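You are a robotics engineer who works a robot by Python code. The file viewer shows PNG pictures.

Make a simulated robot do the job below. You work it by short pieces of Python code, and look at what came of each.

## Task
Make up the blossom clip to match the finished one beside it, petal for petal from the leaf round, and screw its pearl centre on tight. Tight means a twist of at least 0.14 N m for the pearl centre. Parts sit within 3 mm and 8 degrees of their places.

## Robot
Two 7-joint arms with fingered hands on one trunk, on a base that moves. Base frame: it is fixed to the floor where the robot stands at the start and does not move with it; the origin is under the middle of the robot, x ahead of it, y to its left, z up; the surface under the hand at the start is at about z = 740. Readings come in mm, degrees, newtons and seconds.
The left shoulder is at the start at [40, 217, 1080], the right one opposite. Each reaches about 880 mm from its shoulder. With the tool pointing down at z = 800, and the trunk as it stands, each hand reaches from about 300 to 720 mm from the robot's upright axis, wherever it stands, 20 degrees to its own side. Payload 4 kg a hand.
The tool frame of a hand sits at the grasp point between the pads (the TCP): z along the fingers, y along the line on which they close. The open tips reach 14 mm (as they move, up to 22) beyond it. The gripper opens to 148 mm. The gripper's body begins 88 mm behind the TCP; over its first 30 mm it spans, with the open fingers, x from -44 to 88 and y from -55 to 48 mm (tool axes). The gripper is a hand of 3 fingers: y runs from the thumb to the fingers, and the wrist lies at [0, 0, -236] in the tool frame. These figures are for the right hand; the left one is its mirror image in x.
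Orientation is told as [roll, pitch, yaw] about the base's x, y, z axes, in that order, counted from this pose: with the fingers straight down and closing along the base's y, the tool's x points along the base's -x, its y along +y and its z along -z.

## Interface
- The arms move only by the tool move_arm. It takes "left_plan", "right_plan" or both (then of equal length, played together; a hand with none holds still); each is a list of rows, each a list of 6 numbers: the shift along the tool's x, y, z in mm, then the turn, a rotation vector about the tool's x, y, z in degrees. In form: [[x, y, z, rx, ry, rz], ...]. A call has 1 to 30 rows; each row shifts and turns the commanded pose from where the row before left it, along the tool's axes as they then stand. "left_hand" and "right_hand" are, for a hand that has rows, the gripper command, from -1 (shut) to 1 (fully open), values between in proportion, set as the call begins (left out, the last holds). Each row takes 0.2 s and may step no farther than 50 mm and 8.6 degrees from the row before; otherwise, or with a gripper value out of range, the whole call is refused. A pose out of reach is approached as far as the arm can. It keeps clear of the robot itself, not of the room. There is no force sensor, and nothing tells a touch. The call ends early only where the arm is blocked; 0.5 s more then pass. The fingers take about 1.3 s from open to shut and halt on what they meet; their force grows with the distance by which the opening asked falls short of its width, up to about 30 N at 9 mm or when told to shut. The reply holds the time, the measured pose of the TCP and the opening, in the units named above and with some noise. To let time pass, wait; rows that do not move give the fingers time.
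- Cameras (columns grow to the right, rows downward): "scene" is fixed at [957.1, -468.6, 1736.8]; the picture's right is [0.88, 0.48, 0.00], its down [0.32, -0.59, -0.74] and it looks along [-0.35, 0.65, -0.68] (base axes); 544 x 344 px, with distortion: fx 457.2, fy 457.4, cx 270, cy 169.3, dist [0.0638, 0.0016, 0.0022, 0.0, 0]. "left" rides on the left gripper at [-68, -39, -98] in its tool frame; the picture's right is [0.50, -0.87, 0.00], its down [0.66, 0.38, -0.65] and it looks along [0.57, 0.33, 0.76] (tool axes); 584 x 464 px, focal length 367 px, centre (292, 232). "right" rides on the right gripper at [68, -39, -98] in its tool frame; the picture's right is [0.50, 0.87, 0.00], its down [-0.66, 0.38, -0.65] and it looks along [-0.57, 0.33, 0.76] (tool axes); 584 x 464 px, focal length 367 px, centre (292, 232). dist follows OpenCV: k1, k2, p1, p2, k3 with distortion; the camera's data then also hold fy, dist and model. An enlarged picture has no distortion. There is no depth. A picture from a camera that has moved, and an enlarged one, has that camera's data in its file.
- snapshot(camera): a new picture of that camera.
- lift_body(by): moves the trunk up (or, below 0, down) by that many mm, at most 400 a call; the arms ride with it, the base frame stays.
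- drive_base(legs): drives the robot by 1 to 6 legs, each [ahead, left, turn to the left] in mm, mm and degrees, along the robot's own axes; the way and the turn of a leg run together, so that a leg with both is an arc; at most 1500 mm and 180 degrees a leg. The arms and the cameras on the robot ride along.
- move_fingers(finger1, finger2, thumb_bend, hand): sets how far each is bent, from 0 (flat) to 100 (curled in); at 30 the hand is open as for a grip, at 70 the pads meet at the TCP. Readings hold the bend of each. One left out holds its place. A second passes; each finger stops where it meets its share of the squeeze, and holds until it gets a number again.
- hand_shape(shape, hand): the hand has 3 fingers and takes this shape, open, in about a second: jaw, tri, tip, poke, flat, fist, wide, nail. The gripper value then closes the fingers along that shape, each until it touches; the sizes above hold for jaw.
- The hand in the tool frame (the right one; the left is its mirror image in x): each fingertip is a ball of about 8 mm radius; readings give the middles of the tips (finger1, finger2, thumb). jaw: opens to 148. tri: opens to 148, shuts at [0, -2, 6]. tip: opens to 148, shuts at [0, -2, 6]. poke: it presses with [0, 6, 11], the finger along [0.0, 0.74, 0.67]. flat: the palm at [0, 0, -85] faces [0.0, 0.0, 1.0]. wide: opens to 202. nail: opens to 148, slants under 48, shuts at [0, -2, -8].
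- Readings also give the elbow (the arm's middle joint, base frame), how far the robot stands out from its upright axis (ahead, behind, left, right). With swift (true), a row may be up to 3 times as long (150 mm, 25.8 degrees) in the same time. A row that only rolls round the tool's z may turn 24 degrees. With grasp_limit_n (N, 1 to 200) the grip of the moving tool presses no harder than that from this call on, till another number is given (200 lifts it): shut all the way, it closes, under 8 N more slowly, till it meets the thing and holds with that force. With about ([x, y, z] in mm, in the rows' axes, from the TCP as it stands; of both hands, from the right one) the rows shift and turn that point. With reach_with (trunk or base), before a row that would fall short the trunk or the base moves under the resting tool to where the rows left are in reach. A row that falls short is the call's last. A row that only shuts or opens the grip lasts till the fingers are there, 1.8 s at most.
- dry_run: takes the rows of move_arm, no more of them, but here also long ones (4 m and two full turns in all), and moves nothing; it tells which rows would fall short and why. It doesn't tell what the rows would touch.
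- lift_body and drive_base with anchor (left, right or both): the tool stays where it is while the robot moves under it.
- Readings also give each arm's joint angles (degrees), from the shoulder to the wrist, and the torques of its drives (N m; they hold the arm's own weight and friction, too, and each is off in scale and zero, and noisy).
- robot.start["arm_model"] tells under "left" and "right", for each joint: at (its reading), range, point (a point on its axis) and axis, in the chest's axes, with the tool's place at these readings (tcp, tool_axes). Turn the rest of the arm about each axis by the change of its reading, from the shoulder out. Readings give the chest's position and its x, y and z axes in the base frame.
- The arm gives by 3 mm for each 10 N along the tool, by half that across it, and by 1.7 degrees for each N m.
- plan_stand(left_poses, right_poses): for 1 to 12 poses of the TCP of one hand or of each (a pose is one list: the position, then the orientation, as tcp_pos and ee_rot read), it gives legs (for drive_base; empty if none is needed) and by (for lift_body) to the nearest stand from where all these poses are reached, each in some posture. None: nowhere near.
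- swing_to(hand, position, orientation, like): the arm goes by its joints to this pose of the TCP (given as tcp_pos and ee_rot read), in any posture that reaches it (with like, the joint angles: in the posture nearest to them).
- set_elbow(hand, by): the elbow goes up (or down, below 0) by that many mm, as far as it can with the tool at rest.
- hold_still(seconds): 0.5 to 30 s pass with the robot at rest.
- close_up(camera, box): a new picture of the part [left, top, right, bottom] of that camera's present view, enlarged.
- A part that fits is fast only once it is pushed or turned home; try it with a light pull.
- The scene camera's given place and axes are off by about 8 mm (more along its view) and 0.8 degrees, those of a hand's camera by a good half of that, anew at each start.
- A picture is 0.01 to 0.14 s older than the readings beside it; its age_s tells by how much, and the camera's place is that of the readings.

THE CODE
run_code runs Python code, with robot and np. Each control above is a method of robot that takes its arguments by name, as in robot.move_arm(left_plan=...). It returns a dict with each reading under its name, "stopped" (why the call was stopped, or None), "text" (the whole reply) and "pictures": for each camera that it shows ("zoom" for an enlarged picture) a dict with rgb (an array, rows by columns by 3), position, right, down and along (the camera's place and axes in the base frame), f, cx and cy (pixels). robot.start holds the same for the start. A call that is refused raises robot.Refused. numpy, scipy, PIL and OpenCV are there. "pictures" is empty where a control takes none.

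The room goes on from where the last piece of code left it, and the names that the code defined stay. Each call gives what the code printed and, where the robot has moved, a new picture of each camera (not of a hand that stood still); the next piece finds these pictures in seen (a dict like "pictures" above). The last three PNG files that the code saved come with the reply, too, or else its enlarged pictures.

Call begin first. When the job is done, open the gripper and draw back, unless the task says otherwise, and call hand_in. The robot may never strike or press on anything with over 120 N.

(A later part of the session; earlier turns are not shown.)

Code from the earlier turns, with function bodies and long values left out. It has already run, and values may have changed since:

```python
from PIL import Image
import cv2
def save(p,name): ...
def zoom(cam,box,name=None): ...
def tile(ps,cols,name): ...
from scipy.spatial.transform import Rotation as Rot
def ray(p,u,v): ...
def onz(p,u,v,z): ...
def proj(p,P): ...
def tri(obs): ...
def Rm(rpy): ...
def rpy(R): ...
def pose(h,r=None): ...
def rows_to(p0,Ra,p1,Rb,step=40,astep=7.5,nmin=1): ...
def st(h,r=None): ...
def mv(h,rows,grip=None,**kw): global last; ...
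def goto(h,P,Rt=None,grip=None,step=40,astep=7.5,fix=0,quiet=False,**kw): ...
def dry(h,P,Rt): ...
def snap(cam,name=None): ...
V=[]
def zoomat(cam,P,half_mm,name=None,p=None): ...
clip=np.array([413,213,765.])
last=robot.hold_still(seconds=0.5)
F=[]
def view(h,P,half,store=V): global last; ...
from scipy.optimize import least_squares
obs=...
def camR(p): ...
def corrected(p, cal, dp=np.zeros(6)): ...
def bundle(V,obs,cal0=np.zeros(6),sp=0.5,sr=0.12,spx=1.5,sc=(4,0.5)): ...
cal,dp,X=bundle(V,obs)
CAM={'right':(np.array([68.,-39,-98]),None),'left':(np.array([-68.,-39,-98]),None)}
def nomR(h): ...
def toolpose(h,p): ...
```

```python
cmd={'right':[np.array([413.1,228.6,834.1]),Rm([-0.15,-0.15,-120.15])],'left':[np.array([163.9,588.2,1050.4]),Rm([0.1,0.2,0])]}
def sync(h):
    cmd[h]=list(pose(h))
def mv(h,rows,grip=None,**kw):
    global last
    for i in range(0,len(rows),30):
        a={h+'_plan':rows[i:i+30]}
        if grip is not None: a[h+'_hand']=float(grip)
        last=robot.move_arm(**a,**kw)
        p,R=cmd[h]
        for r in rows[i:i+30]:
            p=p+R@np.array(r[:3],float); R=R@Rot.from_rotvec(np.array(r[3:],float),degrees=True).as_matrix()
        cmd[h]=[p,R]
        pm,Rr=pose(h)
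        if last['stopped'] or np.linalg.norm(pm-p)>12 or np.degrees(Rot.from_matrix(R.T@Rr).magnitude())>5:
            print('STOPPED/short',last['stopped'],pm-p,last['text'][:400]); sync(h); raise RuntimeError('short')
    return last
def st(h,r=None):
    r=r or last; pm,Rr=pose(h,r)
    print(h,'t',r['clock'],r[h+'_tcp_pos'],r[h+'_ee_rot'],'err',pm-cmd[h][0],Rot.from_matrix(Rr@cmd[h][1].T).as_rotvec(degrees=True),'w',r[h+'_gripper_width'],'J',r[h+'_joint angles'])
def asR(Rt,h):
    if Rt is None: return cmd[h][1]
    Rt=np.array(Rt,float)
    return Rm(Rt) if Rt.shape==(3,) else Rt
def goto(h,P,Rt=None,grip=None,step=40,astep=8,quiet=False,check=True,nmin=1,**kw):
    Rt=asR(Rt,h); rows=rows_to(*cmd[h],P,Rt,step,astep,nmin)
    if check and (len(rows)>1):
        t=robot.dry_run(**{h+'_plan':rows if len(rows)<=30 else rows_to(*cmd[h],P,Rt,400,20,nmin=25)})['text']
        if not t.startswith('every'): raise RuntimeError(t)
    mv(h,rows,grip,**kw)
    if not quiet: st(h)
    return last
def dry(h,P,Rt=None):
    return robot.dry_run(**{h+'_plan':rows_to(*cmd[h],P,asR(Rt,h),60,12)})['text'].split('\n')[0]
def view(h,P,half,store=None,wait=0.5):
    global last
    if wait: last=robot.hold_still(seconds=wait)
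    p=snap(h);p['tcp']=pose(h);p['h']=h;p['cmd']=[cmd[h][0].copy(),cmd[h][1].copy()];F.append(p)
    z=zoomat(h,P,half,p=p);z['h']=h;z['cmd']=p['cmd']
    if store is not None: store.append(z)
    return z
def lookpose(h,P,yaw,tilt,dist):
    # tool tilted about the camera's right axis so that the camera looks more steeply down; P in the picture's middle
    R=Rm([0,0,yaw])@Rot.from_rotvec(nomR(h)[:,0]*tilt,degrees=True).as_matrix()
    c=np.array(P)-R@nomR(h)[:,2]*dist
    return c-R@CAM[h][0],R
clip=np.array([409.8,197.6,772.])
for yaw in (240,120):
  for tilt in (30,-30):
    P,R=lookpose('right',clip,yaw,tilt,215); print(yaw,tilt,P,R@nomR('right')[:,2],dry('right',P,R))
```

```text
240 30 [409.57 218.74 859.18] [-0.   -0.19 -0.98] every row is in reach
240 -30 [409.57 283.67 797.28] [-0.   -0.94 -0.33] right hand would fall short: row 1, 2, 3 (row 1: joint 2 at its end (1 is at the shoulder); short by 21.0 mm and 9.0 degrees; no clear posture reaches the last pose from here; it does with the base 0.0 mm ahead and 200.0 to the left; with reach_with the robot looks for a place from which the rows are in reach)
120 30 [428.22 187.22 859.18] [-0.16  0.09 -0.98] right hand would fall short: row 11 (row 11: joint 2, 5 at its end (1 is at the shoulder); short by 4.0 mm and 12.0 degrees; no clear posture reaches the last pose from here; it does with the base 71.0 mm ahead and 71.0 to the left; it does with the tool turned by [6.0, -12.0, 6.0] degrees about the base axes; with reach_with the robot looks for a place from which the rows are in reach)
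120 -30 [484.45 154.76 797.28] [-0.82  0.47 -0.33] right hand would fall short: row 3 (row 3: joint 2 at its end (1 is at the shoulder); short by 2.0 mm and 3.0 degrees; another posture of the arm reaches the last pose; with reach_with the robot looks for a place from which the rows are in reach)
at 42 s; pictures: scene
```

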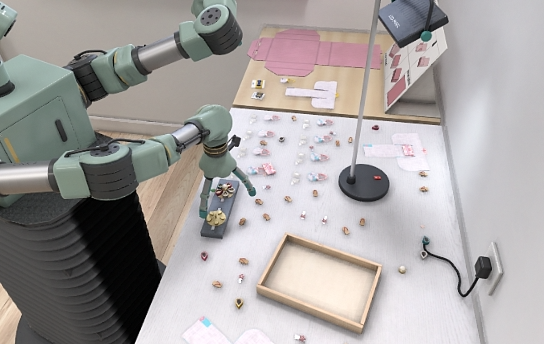

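```python
goto('right',cmd['right'][0]+[0,-10,40],None,-0.3)
P,R=lookpose('right',clip,240,30,190); goto('right',P,R)
z=view('right',clip,34,V); save(z,'a.png')
pink1=np.array([448,80,750.])
PV=[]
P,R=lookpose('right',pink1,240,40,200); goto('right',P+[0,0,30],R); goto('right',P,R)
z=view('right',pink1,25,PV); save(z,'b.png')
z=zoomat('right',clip,50,'c.png');V.append(z)
```

```text
right t 43.0 [414.2, 218.6, 873.5] [-0.2, -0.1, -120.2] err [ 1.1  0.  -0.6] [ 0.07  0.02 -0.05] w 107.7 J [100.8, -21.0, -99.6, 67.6, -105.2, 97.8, -93.0]
right t 44.6 [409.7, 213.8, 835.5] [-16.1, 25.7, -123.9] err [ 0.13 -0.29  0.89] [ 0.03 -0.02 -0.21] w 50.2 J [84.0, -0.1, -90.5, 95.7, -119.1, 70.5, -72.6]
right t 46.5 [447.7, 84.5, 856.6] [-23.0, 33.8, -127.3] err [-0.07 -0.99  2.08] [ 0.1   0.17 -0.16] w 52.0 J [79.9, 24.6, -84.8, 108.3, -110.1, 63.1, -85.5]
right t 47.1 [446.2, 85.5, 823.6] [-23.0, 33.6, -127.4] err [-1.57  0.01 -0.92] [-0.06  0.3  -0.26] w 52.0 J [76.7, 24.2, -86.5, 107.0, -112.2, 60.6, -86.0]
at 48 s; pictures: scene, right, a.png, b.png, c.png
```

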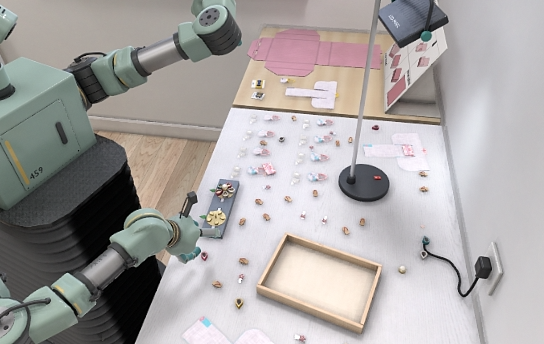

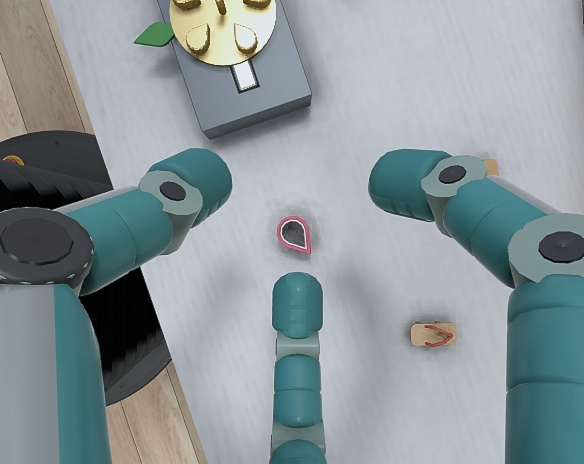

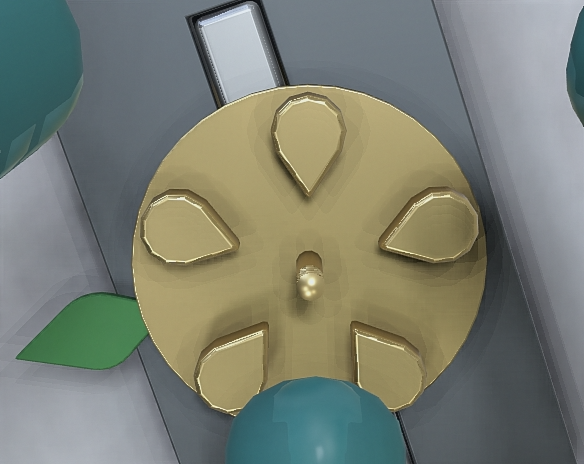

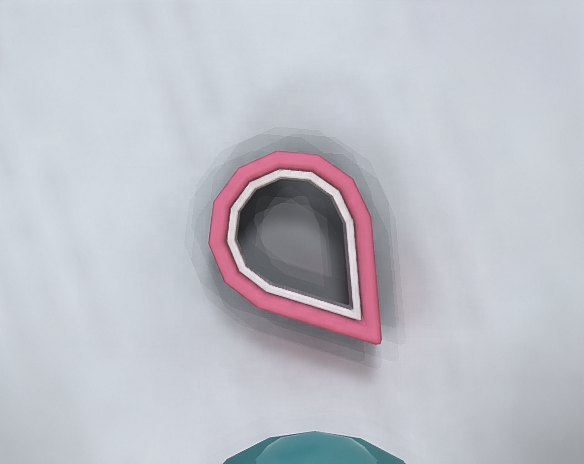

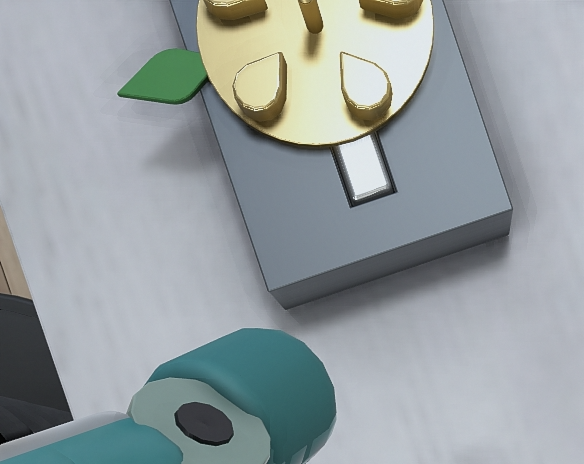

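```python
goto('right',cmd['right'][0]+[0,0,25])
for y in (240,150,60):
    R=Rm([0,0,y]); P=np.array([448,80,815.])-R@np.array([0.866,-0.5,0])*(-30)
    goto('right',P,R); view('right',pink1,20,PV)
tile(PV,2,'a.png')
```

```text
right t 48.3 [447.2, 87.6, 848.9] [-22.9, 33.8, -127.3] err [-0.57  2.11 -0.62] [ 0.05  0.11 -0.22] w 52.0 J [79.3, 24.0, -85.3, 107.6, -110.7, 62.5, -85.4]
right t 49.9 [447.5, 111.0, 815.0] [-0.2, -0.2, -120.1] err [-0.5  1.   0. ] [-0.07  0.27 -0.1 ] w 52.0 J [96.2, -4.1, -104.0, 85.0, -109.2, 90.8, -89.3]
right t 53.2 [477.4, 78.8, 814.4] [0.0, -0.2, 149.6] err [-0.6 -1.2 -0.6] [ 0.1   0.17 -0.4 ] w 52.0 J [90.0, 1.0, -96.9, 83.1, -119.9, 99.7, -8.2]
right t 56.5 [447.8, 48.5, 814.7] [0.2, 0.0, 60.0] err [-0.2 -1.5 -0.3] [0.1  0.17 0.  ] w 52.0 J [82.1, 6.8, -86.0, 94.9, -135.5, 114.5, 79.8]
at 57 s; pictures: scene, right, a.png
```

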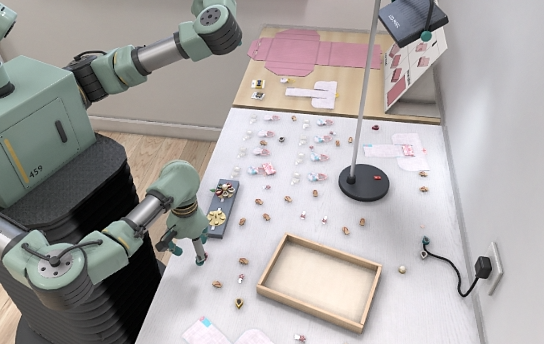

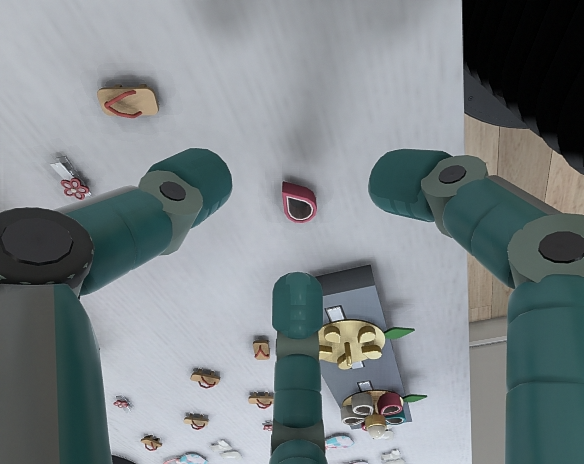

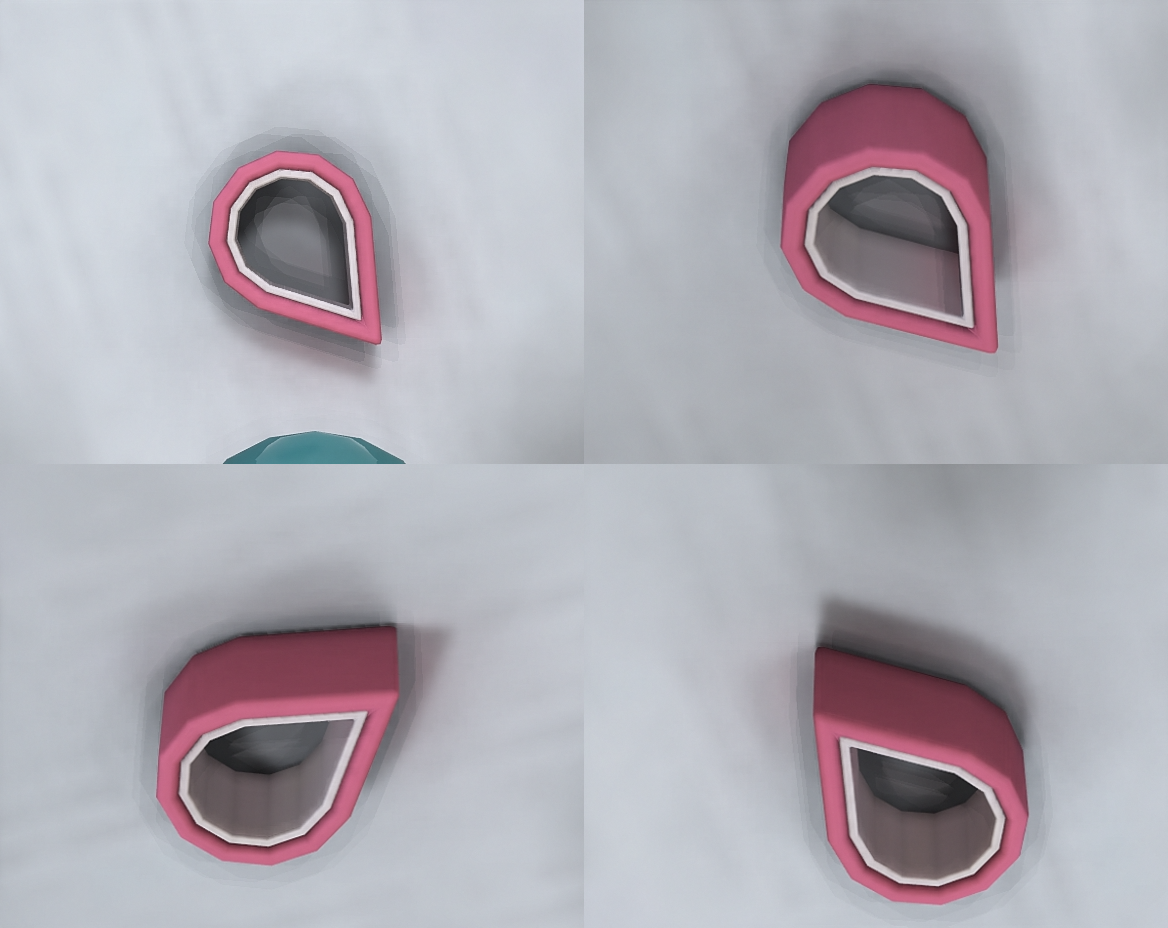

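```python
obs[5]={'D':(307,191),'E':(233,247),'A':(264,331),'B':(357,333),'C':(388,247),'leaf':(16,358),'pl':(186,16)}
obs[6]={'A':(279,52),'B':(341,52),'leaf':(118,96),'ml':(350,207),'mx':(397,192)}
VV=V+PV
obs[7]={'wt':(361,320)}
obs[8]={'wt':(972-584,327)}
obs[9]={'wt':(367,712-464),'pb':(396,627-464)}
obs[10]={'wt':(840-584,738-464),'pb':(817-584,648-464)}
calR,dp,X=bundle(VV,obs,sp=0.6,sr=0.12)
for k in X: print(k,X[k])
VC=[corrected(VV[i],calR,dp[i]) for i in range(len(VV))]
def ortho(p,C,half,ppm=16,ang=0):
    n=int(2*half*ppm); g=(np.arange(n)+0.5)/ppm-half
    a=np.radians(ang); ex=np.array([np.cos(a),np.sin(a),0]); ey=np.array([-np.sin(a),np.cos(a),0])
    P=np.array(C)+g[None,:,None]*ex-g[:,None,None]*ey
    uv=proj(p,P).astype(np.float32)
    return cv2.remap(p['rgb'],uv[...,0]-0.5,uv[...,1]-0.5,cv2.INTER_CUBIC)
def grid(im,half,ppm,stepmm=5):
    im=im.copy(); n=im.shape[0]
    for k in range(-int(half//stepmm),int(half//stepmm)+1):
        for j in range(-int(half//stepmm),int(half//stepmm)+1):
            cv2.drawMarker(im,(int((half+k*stepmm)*ppm),int((half+j*stepmm)*ppm)),(0,0,255),cv2.MARKER_CROSS,7,1)
    return im
cc=np.mean([X[k] for k in 'ABCDE'],0);print(cc,[ (np.degrees(np.arctan2(*(X[k]-cc)[[1,0]])),np.linalg.norm(X[k]-cc)) for k in 'ABCDE'])
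Image.fromarray(grid(ortho(VC[5],cc,30,16),30,16)).save('a.png')
Image.fromarray(grid(ortho(VC[7],X['wt'],25,20),25,20)).save('b.png')
print(tri([(VC[6],269,292),(corrected(F[3],calR),271,264)]))
c=onz(VC[6],269,292,X['ml'][2]);o,d=ray(VC[6],288,309);t=((c-o)[:2]@d[:2])/(d[:2]@d[:2]);print(c,o+t*d)
```

```text
cal [-2.56 -4.39  1.88  0.45  0.02 -0.09] sd [0.85 1.23 1.49 0.31 0.26 0.26] rms 1.1810494884313374
[[-0.15  0.07  0.45 -0.01 -0.    0.04]
 [ 0.35 -0.02  0.21  0.01 -0.01 -0.  ]
 [-0.29 -0.4   0.01 -0.01  0.02  0.05]
 [ 0.02  0.19  0.27 -0.02  0.01 -0.05]
 [ 0.25 -0.04 -0.16  0.01 -0.03 -0.  ]
 [ 0.    0.27 -1.21  0.03  0.   -0.  ]
 [-0.17 -0.08  0.11  0.01  0.02 -0.  ]
 [ 0.47  0.14  0.01  0.01 -0.02  0.  ]
 [-0.34 -0.34  0.23 -0.02  0.01 -0.01]
 [ 0.01  0.55 -0.04  0.02  0.   -0.01]
 [-0.12 -0.32 -0.2  -0.02  0.    0.  ]]
A [403.22 188.33 766.63]
B [416.72 188.18 766.65]
C [420.61 201.   766.66]
D [409.71 208.87 766.46]
E [398.97 200.91 767.18]
leaf [364.4  182.12 760.11]
ml [417.64 156.59 758.94]
mx [428.27 160.47 758.69]
pb [455.51  74.09 740.41]
pl [391.55 234.44 758.57]
px [402.31 238.06 758.52]
wt [453.42  76.72 750.3 ]
[409.84 197.46 766.72] [(np.float64(-125.99663582166724), np.float64(11.278403437880865)), (np.float64(-53.47377002584933), np.float64(11.548234095178744)), (np.float64(18.186440606775033), np.float64(11.335532540840344)), (np.float64(90.68614688490007), np.float64(11.41464623589924)), (np.float64(162.37618868643492), np.float64(11.422199003593201))]
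(array([397.84, 137.57, 757.88]), [0.65, 0.65])
[398.77 137.33 758.94] [399.21 137.73 741.39]
at 57 s; pictures: a.png, b.png
```

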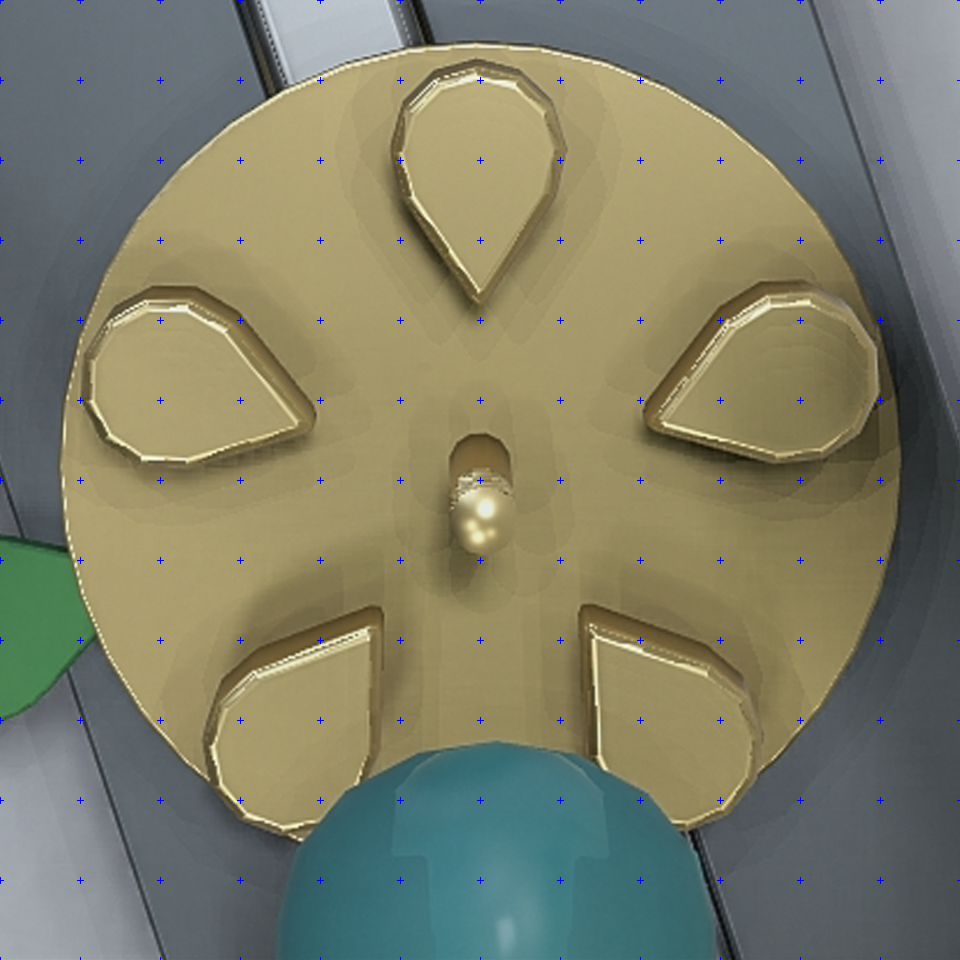

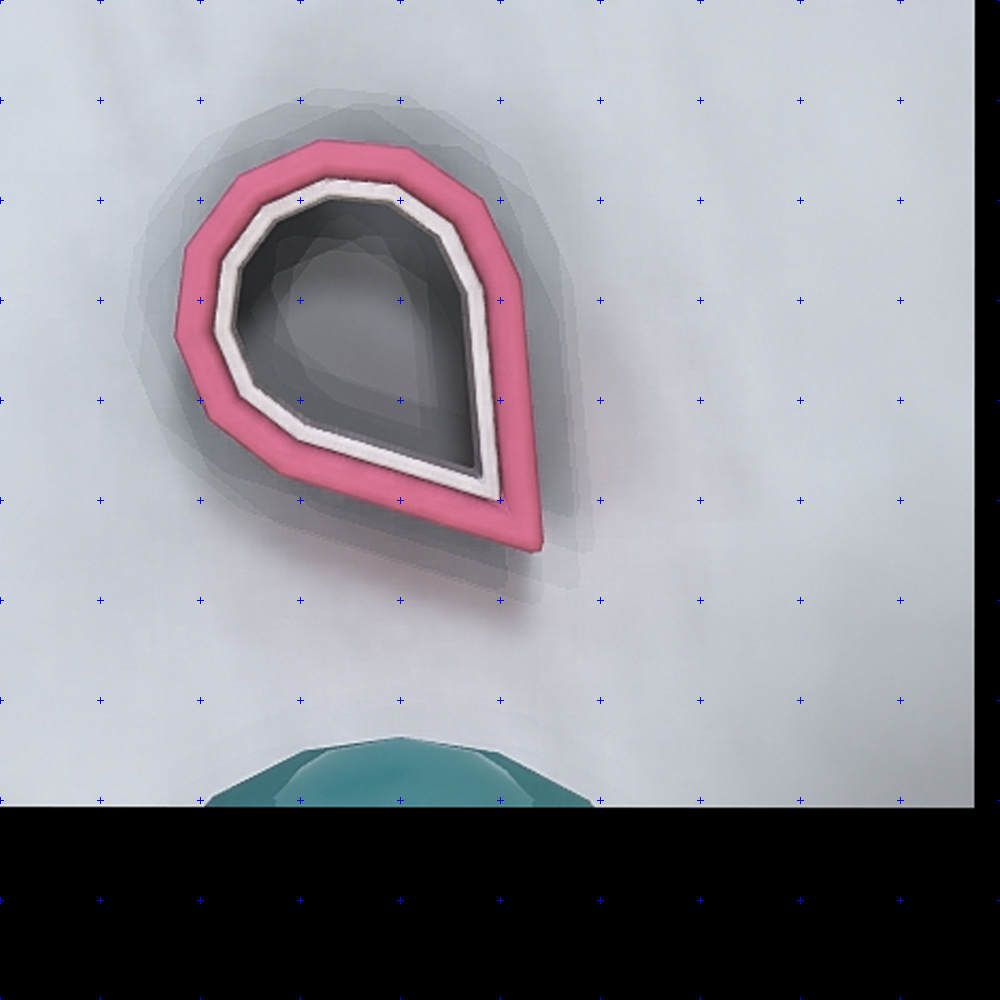

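```python
goto('right',[448,40,900],[0,0,60])
goto('right',[400,-170,920],[0,0,60])
clip=np.array([409.8,197.5,766.7])
for y in [0,-60,-120,60,120,180]: print(y,dry('left',[400,260,950],[0,0,y]))
goto('left',[400,300,1000],[0,0,0],0.2)
goto('left',[410,200,900],[0,0,0])
LV=[]
def around(h,C,yaw,z,off):
    R=Rm([0,0,yaw]); d=R@np.array([CAM[h][0][0],CAM[h][0][1],0]); d/=np.linalg.norm(d)
    return np.array([C[0],C[1],z])+d*off,R
goto('left',*around('left',clip,0,820,15)); view('left',clip,36,LV)
save(LV[0],'a.png')
```

```text
right t 58.1 [449.7, 40.0, 901.0] [0.2, -0.1, 60.1] err [ 1.7 -0.   1. ] [0.19 0.12 0.1 ] w 52.0 J [91.5, 7.9, -82.4, 95.5, -128.9, 120.3, 76.6]
right t 60.0 [400.8, -171.0, 918.1] [0.2, -0.2, 60.1] err [ 0.8 -1.  -1.9] [0.27 0.07 0.1 ] w 52.0 J [94.4, 42.1, -79.6, 123.1, -122.6, 123.0, 69.2]
0 left hand would fall short: row 6, 7 (row 6: joint 2, 6 at its end (1 is at the shoulder); short by 33.0 mm and 0.0 degrees; another posture of the arm reaches the last pose; with reach_with the robot looks for a place from which the rows are in reach)
-60 left hand would fall short: row 7 (row 7: the arm would meet the robot's body; short by 49.0 mm and 7.0 degrees; another posture of the arm reaches the last pose; with reach_with the robot looks for a place from which the rows are in reach)
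-120 left hand would fall short: row 10 (row 10: the arm would meet the robot's body; short by 43.0 mm and 13.0 degrees; another posture of the arm reaches the last pose; with reach_with the robot looks for a place from which the rows are in reach)
60 left hand would fall short: row 6, 7 (row 6: joint 2, 6 at its end (1 is at the shoulder); short by 33.0 mm and 4.0 degrees; another posture of the arm reaches the last pose; with reach_with the robot looks for a place from which the rows are in reach)
120 left hand would fall short: row 9, 10, 11 (row 9: joint 6, 7 at its end (1 is at the shoulder); short by 41.0 mm and 11.0 degrees; another posture of the arm reaches the last pose; with reach_with the robot looks for a place from which the rows are in reach)
180 left hand would fall short: row 14, 15 (row 14: the arm would meet the robot's body; short by 15.0 mm and 6.0 degrees; another posture of the arm reaches the last pose; with reach_with the robot looks for a place from which the rows are in reach)
Traceback (most recent call last):
  File "code15", line 5, in <module>
    goto('left',[400,300,1000],[0,0,0],0.2)
    ~~~~^^^^^^^^^^^^^^^^^^^^^^^^^^^^^^^^^^^
  File "code11", line 30, in goto
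    if not t.startswith('every'): raise RuntimeError(t)
                                  ^^^^^^^^^^^^^^^^^^^^^
RuntimeError: left hand would fall short: row 9, 10 (row 9: joint 2, 6 at its end (1 is at the shoulder); short by 11.0 mm and 0.0 degrees; another posture of the arm reaches the last pose; with reach_with the robot looks for a place from which the rows are in reach)
left fingertips at the last pose, as now bent (base frame): [[471.0, 341.0, 996.0], [329.0, 341.0, 996.0], [400.0, 218.0, 996.0]]
at 60 s; pictures: scene, right
```

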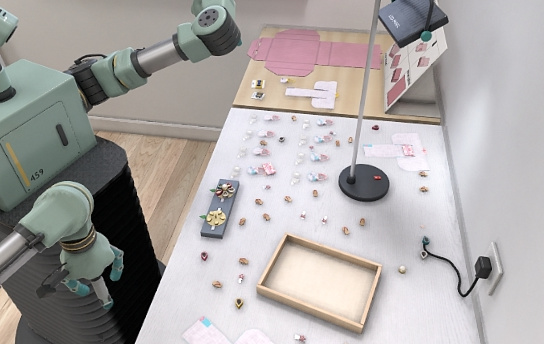

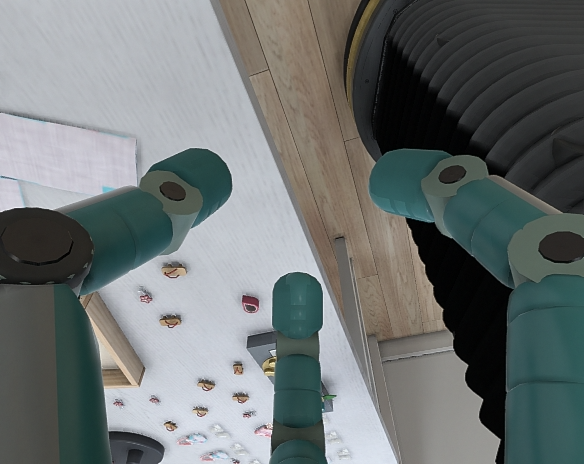

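```python
last=robot.swing_to(hand='left',position=[370,380,1000],orientation=[0,0,-90],like=[105,50,-80,115,-110,120,40])
sync('left'); st('left'); print(last['stopped'],last['left_elbow'],last['chest position'])
for y in [0,-60,-120,60,120,180]: print(y,dry('left',[410,200,800],[0,0,y]))
```

```text
left t 62.9 [368.7, 381.2, 999.4] [0.1, 0.1, -89.9] err [0. 0. 0.] [0. 0. 0.] w 148.0 J [95.9, -18.8, 64.9, 116.7, 14.9, 144.5, 20.5]
None [390.5, 122.6, 1130.0] [4.0, -0.4, 1078.5]
0 left hand would fall short: row 2, 3, 4, 5, 6, 7, 8 (row 2: joint 2, 6 at its end (1 is at the shoulder); short by 4.0 mm and 1.0 degrees; another posture of the arm reaches the last pose; with reach_with the robot looks for a place from which the rows are in reach)
-60 left hand would fall short: row 2, 3, 4, 5 (row 2: joint 2, 6 at its end (1 is at the shoulder); short by 47.0 mm and 5.0 degrees; another posture of the arm reaches the last pose; with reach_with the robot looks for a place from which the rows are in reach)
-120 left hand would fall short: row 2, 3, 4, 5 (row 2: joint 2, 6 at its end (1 is at the shoulder); short by 47.0 mm and 5.0 degrees; another posture of the arm reaches the last pose; with reach_with the robot looks for a place from which the rows are in reach)
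60 left hand would fall short: row 4, 5, 6, 7, 8, 9, 10, 11, 12, 13 (row 4: joint 2, 6 at its end (1 is at the shoulder); short by 19.0 mm and 10.0 degrees; another posture of the arm reaches the last pose; with reach_with the robot looks for a place from which the rows are in reach)
120 left hand would fall short: row 4, 5, 6, 7, 8, 9, 10, 11, 12, 13 (row 4: joint 2, 6 at its end (1 is at the shoulder); short by 18.0 mm and 9.0 degrees; another posture of the arm reaches the last pose; with reach_with the robot looks for a place from which the rows are in reach)
180 left hand would fall short: row 2, 3, 4, 5, 6, 7, 8 (row 2: joint 2, 6 at its end (1 is at the shoulder); short by 4.0 mm and 1.0 degrees; another posture of the arm reaches the last pose; with reach_with the robot looks for a place from which the rows are in reach)
at 63 s; pictures: scene, left
```

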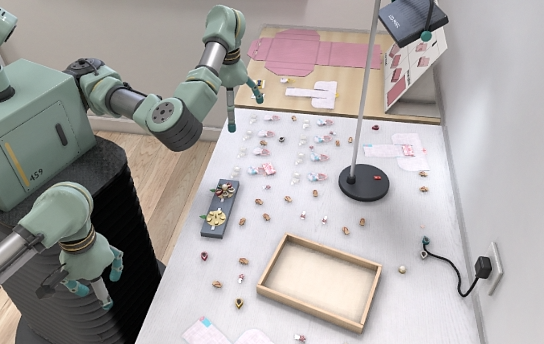

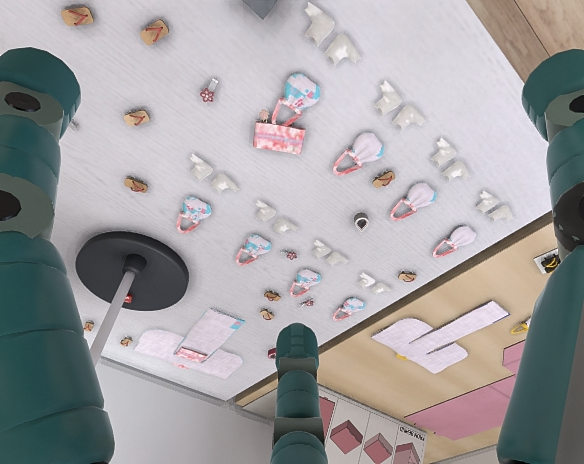

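```python
AM=robot.start['arm_model']
def fk(h,q,r=None):
    r=r or last; m=AM[h]
    Rr=np.eye(3);t=np.zeros(3);pts=[]
    for a,p0,q0,qi in zip(m['axis'],m['point'],m['at'],q):
        a=np.array(a)/np.linalg.norm(a);p0=np.array(p0);pts.append(Rr@p0+t)
        D=Rot.from_rotvec(a*(qi-q0),degrees=True).as_matrix()
        t=t+Rr@(p0-D@p0);Rr=Rr@D
    C=np.array(r['chest axes']).T;c=np.array(r['chest position'])
    return c+C@(Rr@m['tcp']+t),C@Rr@np.array(m['tool_axes']).T,np.array([c+C@p for p in pts])
def ik(h,P,R,q0,r=None,w=0.02):
    rg=np.array(AM[h]['range'])
    def f(q):
        p,Rq,_=fk(h,q,r); return np.concatenate([p-P,5*Rot.from_matrix(R.T@Rq).as_rotvec(degrees=True),w*(q-q0)])
    s=least_squares(f,np.clip(q0,rg[:,0]+1,rg[:,1]-1),bounds=(rg[:,0],rg[:,1]))
    return s.x,np.linalg.norm(s.fun[:6])
for h in ('left','right'):
    p,R,pts=fk(h,last[h+'_joint angles']);print(p,rpy(R),last[h+'_tcp_pos'],pts[3])
for P in ([370,380,1000],[450,330,1000],[430,250,950],[410,200,780]):
  for y in (0,-90):
    q,e=ik('left',np.array(P,float),Rm([0,0,y]),np.array([100,45,-85,115,-115,115,60.])); print(P,y,q,round(e,2),fk('left',q)[2][3])
```

```text
[ 364.68  378.61 1002.23] [  0.35   0.19 -89.7 ] [368.7, 381.2, 999.4] [ 390.87  122.23 1128.59]
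[ 395.52 -173.7   919.72] [ 0.09 -0.34 60.19] [399.8, -172.8, 916.9] [ 329.16 -441.89 1104.97]
[370, 380, 1000] 0 [ 128.42   70.91 -106.49  115.42 -116.33  128.71  -91.21] 0.03 [ 159.81  549.84 1165.  ]
[370, 380, 1000] -90 [  97.93   70.45  -68.31  115.42 -138.28  153.05  164.68] 0.02 [ 185.14  549.08 1111.99]
[450, 330, 1000] 0 [ 122.26   56.55 -106.49  102.62 -111.12  119.27  -85.81] 0.02 [ 234.7   502.91 1193.48]
[450, 330, 1000] -90 [  95.68   55.86  -68.17  102.62 -145.15  153.6   164.69] 0.01 [ 265.4   500.87 1114.08]
[430, 250, 950] 0 [ 112.81   51.35 -100.46  114.27 -110.02  110.89  -64.2 ] 0.02 [ 273.27  480.85 1172.68]
[430, 250, 950] -90 [  80.31   46.67  -54.89  113.88 -158.7   164.    172.  ] 2.4 [ 307.15  463.15 1052.09]
[410, 200, 780] 0 [  95.04   44.85 -109.85  121.11 -121.29   88.18  -39.45] 0.01 [ 318.28  451.77 1094.58]
[410, 200, 780] -90 [  52.33   41.44  -46.69  112.45 -164.    148.82  172.  ] 55.68 [280.33 439.95 920.35]
at 63 s; pictures: none, as the robot has not moved
```

```python
P=np.array([430,330,1020.]);q,e=ik('left',P,Rm([0,0,60]),np.array([115,55,-100,110,-115,120,-20.]));print(q,e)
try:
    last=robot.swing_to(hand='left',position=list(P),orientation=[0,0,60],like=[float(x) for x in q])
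    sync('left'); st('left'); print(last['stopped'],last['left_elbow'],last['chest position'])
except Exception as e: print(e)
```

```text
[ 122.29   58.35 -101.3   105.23 -114.11  126.41  -27.45] 0.0021555267970239014
it found no way there; nothing moved
at 63 s; pictures: scene
```

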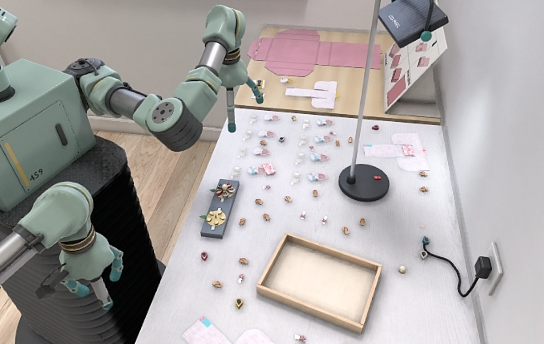

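```python
q0=np.array(last['left_joint angles']); q1=q.copy()
qm=np.array([75,25,-5,115,-30,100,0.])
path=[q0+(qm-q0)*t for t in (1/3,2/3,1)]+[qm+(q1-qm)*t for t in (1/4,2/4,3/4,1)]
for qq in path:
    p,R,pts=fk('left',qq); print(qq,'tcp',p,'z',R[:,2],'elbow',pts[3],'wrist',pts[5])
L=seen.get('left') or snap('left')
L=snap('left')
print(onz(corrected(L,np.zeros(6)),133,265,760))
```

```text
[ 88.93  -4.2   41.6  116.13  -0.07 129.67  13.67] tcp [ 209.56  443.54 1097.04] z [-0.5   0.24 -0.83] elbow [ 405.61  207.39 1095.33] wrist [ 327.01  387.81 1293.65]
[ 81.97  10.4   18.3  115.57 -15.03 114.83   6.83] tcp [ 115.83  372.53 1218.87] z [-0.9   0.08 -0.43] elbow [ 397.55  289.54 1058.14] wrist [ 327.46  353.59 1320.91]
[ 75.  25.  -5. 115. -30. 100.   0.] tcp [ 147.98  220.92 1279.13] z [-0.93 -0.36 -0.07] elbow [ 368.09  366.39 1022.99] wrist [ 366.84  306.79 1295.95]
[ 86.82  33.34 -29.08 112.56 -51.03 106.6   -6.86] tcp [ 203.09  115.5  1228.77] z [-0.72 -0.57 -0.4 ] elbow [ 353.69  402.79 1088.99] wrist [ 372.49  250.13 1322.24]
[ 98.64  41.68 -53.15 110.11 -72.05 113.21 -13.72] tcp [ 295.53   99.48 1145.72] z [-0.4  -0.56 -0.72] elbow [ 322.37  439.04 1141.44] wrist [ 390.91  231.82 1315.86]
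[110.47  50.02 -77.23 107.67 -93.08 119.81 -20.58] tcp [ 386.55  181.56 1071.44] z [-0.12 -0.34 -0.93] elbow [ 278.18  475.09 1176.46] wrist [ 415.18  260.57 1291.66]
[ 122.29   58.35 -101.3   105.23 -114.11  126.41  -27.45] tcp [ 430.  330. 1020.] z [ 0.  0. -1.] elbow [ 225.95  509.51 1191.2 ] wrist [ 430.04  329.95 1255.71]
[687.64 512.02 760.  ]
at 63 s; pictures: none, as the robot has not moved
```

```python
S=snap('scene')
for z in (1000,1100,1200,1300,1400): print(z,onz(S,412,20,z),onz(S,385,15,z),onz(S,378,0,z))
print(onz(S,352,178,765))
zoom('scene',[350,0,470,76],'a.png')
path=[[96,-15,62,117,10,100,15],[96,-10,58,117,0,60,10],[90,0,35,115,-20,45,5],[80,15,5,115,-50,45,0],[85,30,-30,115,-80,45,-10],[100,45,-60,115,-100,70,-15],[112,55,-85,112,-110,100,-20],q1]
for qq in path:
    p,R,pts=fk('left',qq); print(qq,'tcp',p,'z',R[:,2],'elbow',pts[3],'wrist',pts[5])
```

```text
1000 [ 641.94 1183.81 1000.  ] [ 542.57 1179.67 1000.  ] [ 475.16 1296.93 1000.  ]
1100 [ 684.71  959.55 1100.  ] [ 598.83  955.97 1100.  ] [ 540.57 1057.3  1100.  ]
1200 [ 727.49  735.28 1200.  ] [ 655.09  732.26 1200.  ] [ 605.98  817.68 1200.  ]
1300 [ 770.26  511.01 1300.  ] [ 711.35  508.55 1300.  ] [ 671.39  578.06 1300.  ]
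1400 [ 813.04  286.74 1400.  ] [ 767.61  284.84 1400.  ] [ 736.8   338.44 1400.  ]
[690.76 544.56 765.  ]
[96, -15, 62, 117, 10, 100, 15] tcp [ 205.68  460.17 1073.37] z [-0.6   0.28 -0.75] elbow [ 395.76  145.26 1131.15] wrist [ 346.92  393.41 1249.88]
[96, -10, 58, 117, 0, 60, 10] tcp [ 120.59  519.14 1227.75] z [-0.87  0.46 -0.16] elbow [ 400.    175.84 1133.49] wrist [ 326.54  410.88 1265.48]
[90, 0, 35, 115, -20, 45, 5] tcp [ 104.77  425.24 1419.7 ] z [-0.89  0.18  0.42] elbow [ 404.78  231.46 1104.34] wrist [ 314.69  382.65 1321.34]
[80, 15, 5, 115, -50, 45, 0] tcp [ 214.36  184.13 1473.98] z [-0.56 -0.53  0.64] elbow [ 391.5   311.41 1048.25] wrist [ 345.68  309.72 1323.85]
[85, 30, -30, 115, -80, 45, -10] tcp [ 362.54   -4.84 1363.09] z [-0.04 -0.97  0.24] elbow [ 364.41  383.89 1077.79] wrist [ 372.49  223.78 1306.61]
[100, 45, -60, 115, -100, 70, -15] tcp [ 475.96   42.83 1177.25] z [ 0.39 -0.79 -0.48] elbow [ 309.43  454.   1143.1 ] wrist [ 383.19  227.97 1289.82]
[112, 55, -85, 112, -110, 100, -20] tcp [ 490.41  221.34 1043.87] z [ 0.34 -0.25 -0.91] elbow [ 255.58  496.1  1170.46] wrist [ 409.67  279.88 1257.44]
[ 122.29   58.35 -101.3   105.23 -114.11  126.41  -27.45] tcp [ 430.  330. 1020.] z [ 0.  0. -1.] elbow [ 225.95  509.51 1191.2 ] wrist [ 430.04  329.95 1255.71]
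at 63 s; pictures: a.png
```

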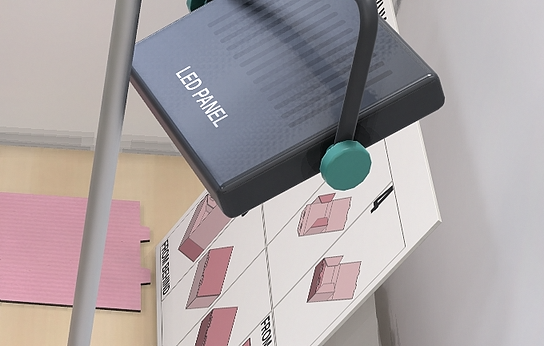

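```python
mv('left',[[0]*6],-0.3)
def swingq(h,qq):
    global last
    p,R,_=fk(h,qq)
    last=robot.swing_to(hand=h,position=[float(x) for x in p],orientation=[float(x) for x in rpy(R)],like=[float(x) for x in qq])
    sync(h); st(h); print(last['stopped'],last[h+'_elbow'])
    return np.abs(np.array(last[h+'_joint angles'])-qq).max()
path=[[96,-10,58,110,0,75,10],[90,0,35,105,-20,45,5],[80,15,5,105,-50,35,0],[88,35,-30,105,-80,40,-10],[100,50,-60,108,-100,70,-15],[112,58,-85,108,-110,100,-20],q1]
for qq in path:
    e=swingq('left',np.array(qq,float))
    if e>35 or last['stopped']: print('off',e); break
```

```text
left t 67.9 [158.7, 518.6, 1205.7] [-72.6, -13.6, -121.5] err [0. 0. 0.] [0. 0. 0.] w 51.9 J [112.8, -16.6, 78.5, 111.0, -20.6, 69.3, 36.1]
None [366.2, 141.3, 1227.6]
left t 71.6 [173.1, 452.1, 1459.0] [-126.1, -23.5, -92.1] err [0. 0. 0.] [0. 0. 0.] w 52.1 J [154.0, -13.0, 124.6, 106.0, -141.8, 138.5, 19.9]
None [211.4, 157.5, 1397.9]
off 121.80000000000001
at 72 s; pictures: scene, left
```

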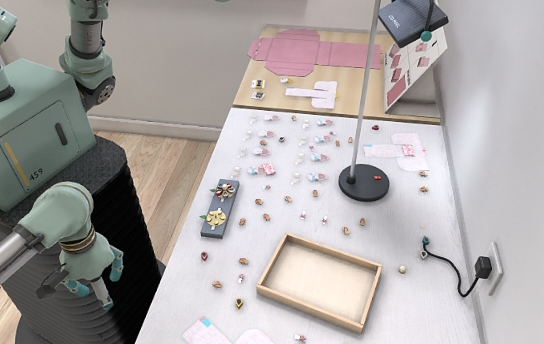

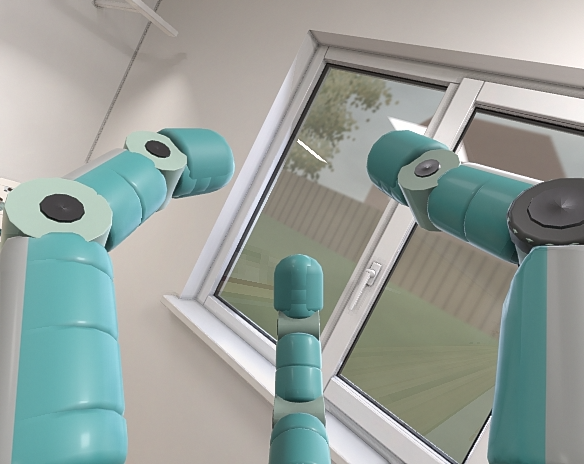

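```python
last=robot.set_elbow(hand='left',by=-400); sync('left'); st('left'); print(last['stopped'],last['left_elbow'],last['text'][:300])
```

```text
left t 72.5 [174.2, 451.5, 1458.0] [-126.1, -23.4, -92.2] err [0. 0. 0.] [0. 0. 0.] w 52.1 J [149.8, -15.4, 118.7, 105.9, -131.5, 127.9, 26.8]
None [232.9, 146.2, 1383.5] clock: 72.5
left_tcp_pos: [174.2, 451.5, 1458.0]
left_ee_rot: [-126.1, -23.4, -92.2]
left_gripper_width: 52.1
left_shape: jaw
left_bend: [56.0, 56.0, 56.0]
left_fingertips: [[-29.7, 17.7, 6.0], [28.8, 16.4, 6.3], [0.1, -34.3, 5.9]]
left_joint angles: [149.8, -15.4, 118.7, 105.9, -131.5, 127.9, 26.8]
at 72 s; pictures: scene
```

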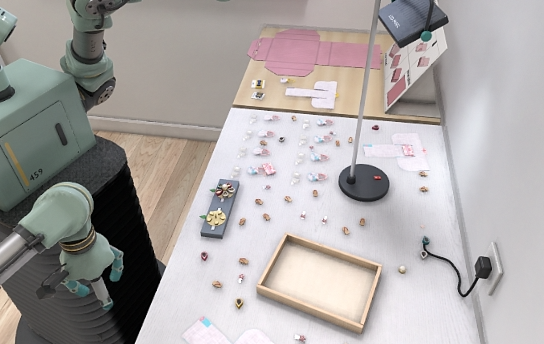

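```python
print(fk('left',last['left_joint angles'])[2][5])
goto('left',cmd['left'][0]+[-20,170,-60])
last=robot.set_elbow(hand='left',by=-400); sync('left'); st('left'); print(last['stopped'],last['left_elbow'])
```

```text
[ 356.4   388.14 1333.43]
left t 73.9 [154.0, 622.3, 1397.1] [-126.1, -23.5, -92.2] err [-0.2  0.8 -0.9] [-0.1  0.   0. ] w 52.1 J [145.6, 10.4, 116.1, 92.5, -136.4, 126.1, 39.6]
left t 76.7 [153.9, 622.7, 1399.2] [-126.2, -23.5, -92.3] err [0. 0. 0.] [0. 0. 0.] w 52.1 J [88.9, 17.2, 50.7, 93.0, -20.4, 48.3, 24.1]
None [381.8, 346.6, 1094.8]
at 77 s; pictures: scene, left
```

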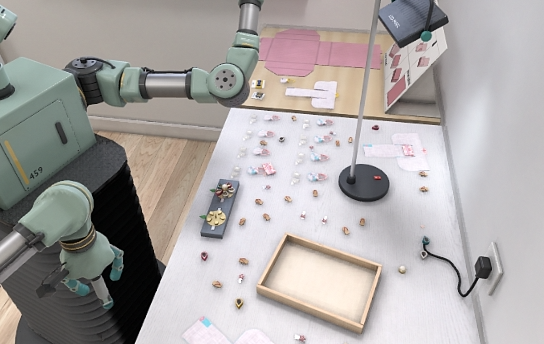

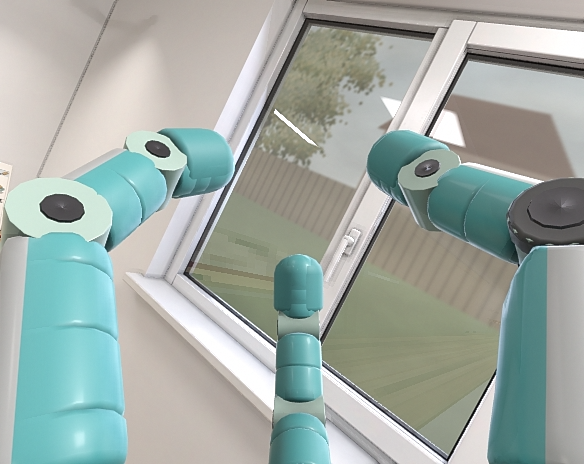

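```python
last=robot.set_elbow(hand='left',by=-200); sync('left'); st('left'); print(last['stopped'],last['left_elbow'])
qn=np.array(last['left_joint angles'])
for qq in ([80,35,0,100,-20,45,10],[80,40,-30,100,-50,45,0],[95,50,-60,105,-85,70,-15]):
    p,R,pts=fk('left',qq); print(p,R[:,2],pts[3],dry('left',p,R))
```

```text
left t 78.6 [155.3, 622.3, 1399.0] [-126.2, -23.6, -92.3] err [0. 0. 0.] [0. 0. 0.] w 52.1 J [67.0, 45.9, 17.9, 92.5, 39.2, 73.9, -34.9]
None [279.2, 484.9, 1009.3]
[ 270.5   295.12 1512.04] [-0.44 -0.5   0.75] [ 339.75  424.27 1058.68] every row is in reach
[ 452.78  102.97 1374.79] [ 0.03 -0.92  0.4 ] [ 329.47  438.03 1056.42] every row is in reach
[ 506.2    93.97 1161.22] [ 0.3  -0.84 -0.46] [ 292.34  477.79 1118.25] every row is in reach
at 79 s; pictures: scene
```

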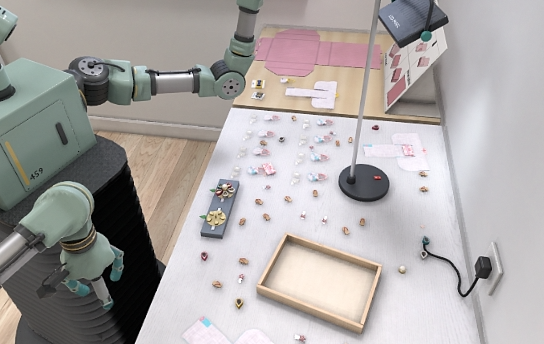

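```python
for qq in ([75,42,-5,100,0,45,-10],[80,40,-30,100,-50,45,0],[95,55,-60,105,-85,70,-15],[112,58,-85,108,-110,100,-20],q1):
    p,R,pts=fk('left',qq); goto('left',p,R); print(last['left_elbow'])
    if last['left_joint angles'][2]>qq[2]+45: print('off'); break
```

```text
left t 81.6 [290.5, 317.8, 1494.0] [-146.0, 15.3, -63.4] err [-0.67 -4.12 -1.75] [ 0.12 -0.12  0.09] w 52.1 J [77.3, 51.0, -16.8, 102.0, 19.4, 48.5, -28.8]
[278.8, 496.8, 1056.7]
left t 83.8 [454.1, 102.4, 1376.2] [-120.4, 37.2, -17.4] err [ 0.53 -0.93 -0.42] [-0.32 -0.28  0.32] w 52.1 J [90.5, 49.8, -51.9, 102.0, -16.4, 35.7, -24.1]
[294.8, 479.7, 1111.0]
left t 85.8 [517.3, 139.0, 1170.8] [-62.5, 13.0, 31.9] err [ 1.9   2.65 -1.42] [-0.   -0.29  0.4 ] w 52.1 J [112.2, 58.5, -84.2, 105.8, -70.1, 56.7, -17.6]
[241.5, 511.7, 1174.5]
left t 87.4 [507.5, 256.3, 1060.9] [-26.5, -3.1, 49.0] err [ 1.27  0.43 -1.39] [-0.17  0.05  0.25] w 52.1 J [127.4, 57.2, -104.3, 108.1, -99.3, 88.9, -17.0]
[220.4, 510.8, 1212.5]
left t 88.7 [430.2, 331.4, 1021.6] [-0.4, 0.0, 60.1] err [ 0.19 -0.44 -1.85] [-0.14 -0.33  0.1 ] w 52.1 J [135.2, 56.6, -119.0, 106.7, -102.4, 113.3, -22.5]
[207.4, 508.7, 1233.6]
at 89 s; pictures: scene, left
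```

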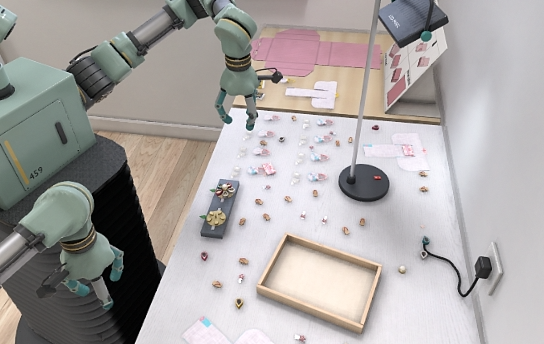

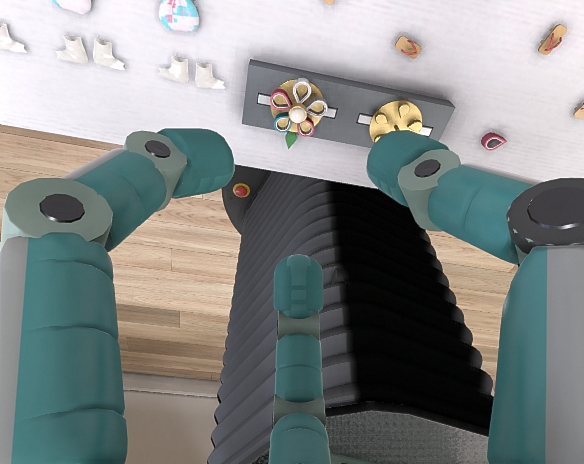

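```python
cmd['left']=[cmd['left'][0]+[0,-0.3,-1.2],Rm([-0.4,-0.05,60.1])]
model=np.array([374,298,770.])
LV=[];MV=[]
def around(h,C,yaw,z,off):
    R=Rm([0,0,yaw]); d=R@np.array([CAM[h][0][0],CAM[h][0][1],0]); d/=np.linalg.norm(d)
    return np.array([C[0],C[1],z])+d*off,R
goto('left',*around('left',model,60,850,-10),grip=0.6); z=view('left',model,40,MV); save(z,'b.png')
for y in (60,150,-30+0,-100):
    if y==-30: goto('left',*around('left',clip,60,835,10),quiet=True)
    goto('left',*around('left',clip,y,830,10)); view('left',clip,36,LV)
tile(LV,2,'a.png')
```

```text
left t 90.9 [367.3, 297.4, 851.9] [0.1, 0.0, 60.2] err [1.95 4.42 1.9 ] [0.05 0.09 0.2 ] w 116.1 J [114.9, 62.5, -120.5, 130.7, -114.0, 91.4, 8.0]
left t 92.6 [419.4, 205.1, 829.9] [0.1, -0.1, 60.2] err [ 0.95  2.58 -0.1 ] [0.14 0.04 0.2 ] w 116.1 J [105.4, 44.2, -114.2, 121.1, -112.8, 87.0, 19.1]
left t 95.8 [405.9, 207.6, 830.5] [0.1, -0.1, 150.1] err [1.12 1.45 0.5 ] [-0.04  0.14  0.1 ] w 116.1 J [99.1, 47.4, -104.6, 124.1, -118.4, 95.9, 107.0]
left t 101.9 [415.7, 190.1, 831.5] [0.0, 0.2, -30.0] err [0.88 1.25 1.5 ] [ 0.1   0.17 -0.  ] w 116.1 J [111.6, 39.8, -121.9, 121.9, -107.2, 78.9, -65.8]
left t 104.7 [403.5, 191.4, 830.2] [0.0, 0.3, -99.8] err [0.11 1.58 0.2 ] [ 0.3  -0.05  0.2 ] w 116.1 J [116.2, 38.3, -128.1, 124.6, -104.5, 72.8, -132.1]
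at 105 s; pictures: scene, left, b.png, a.png
```

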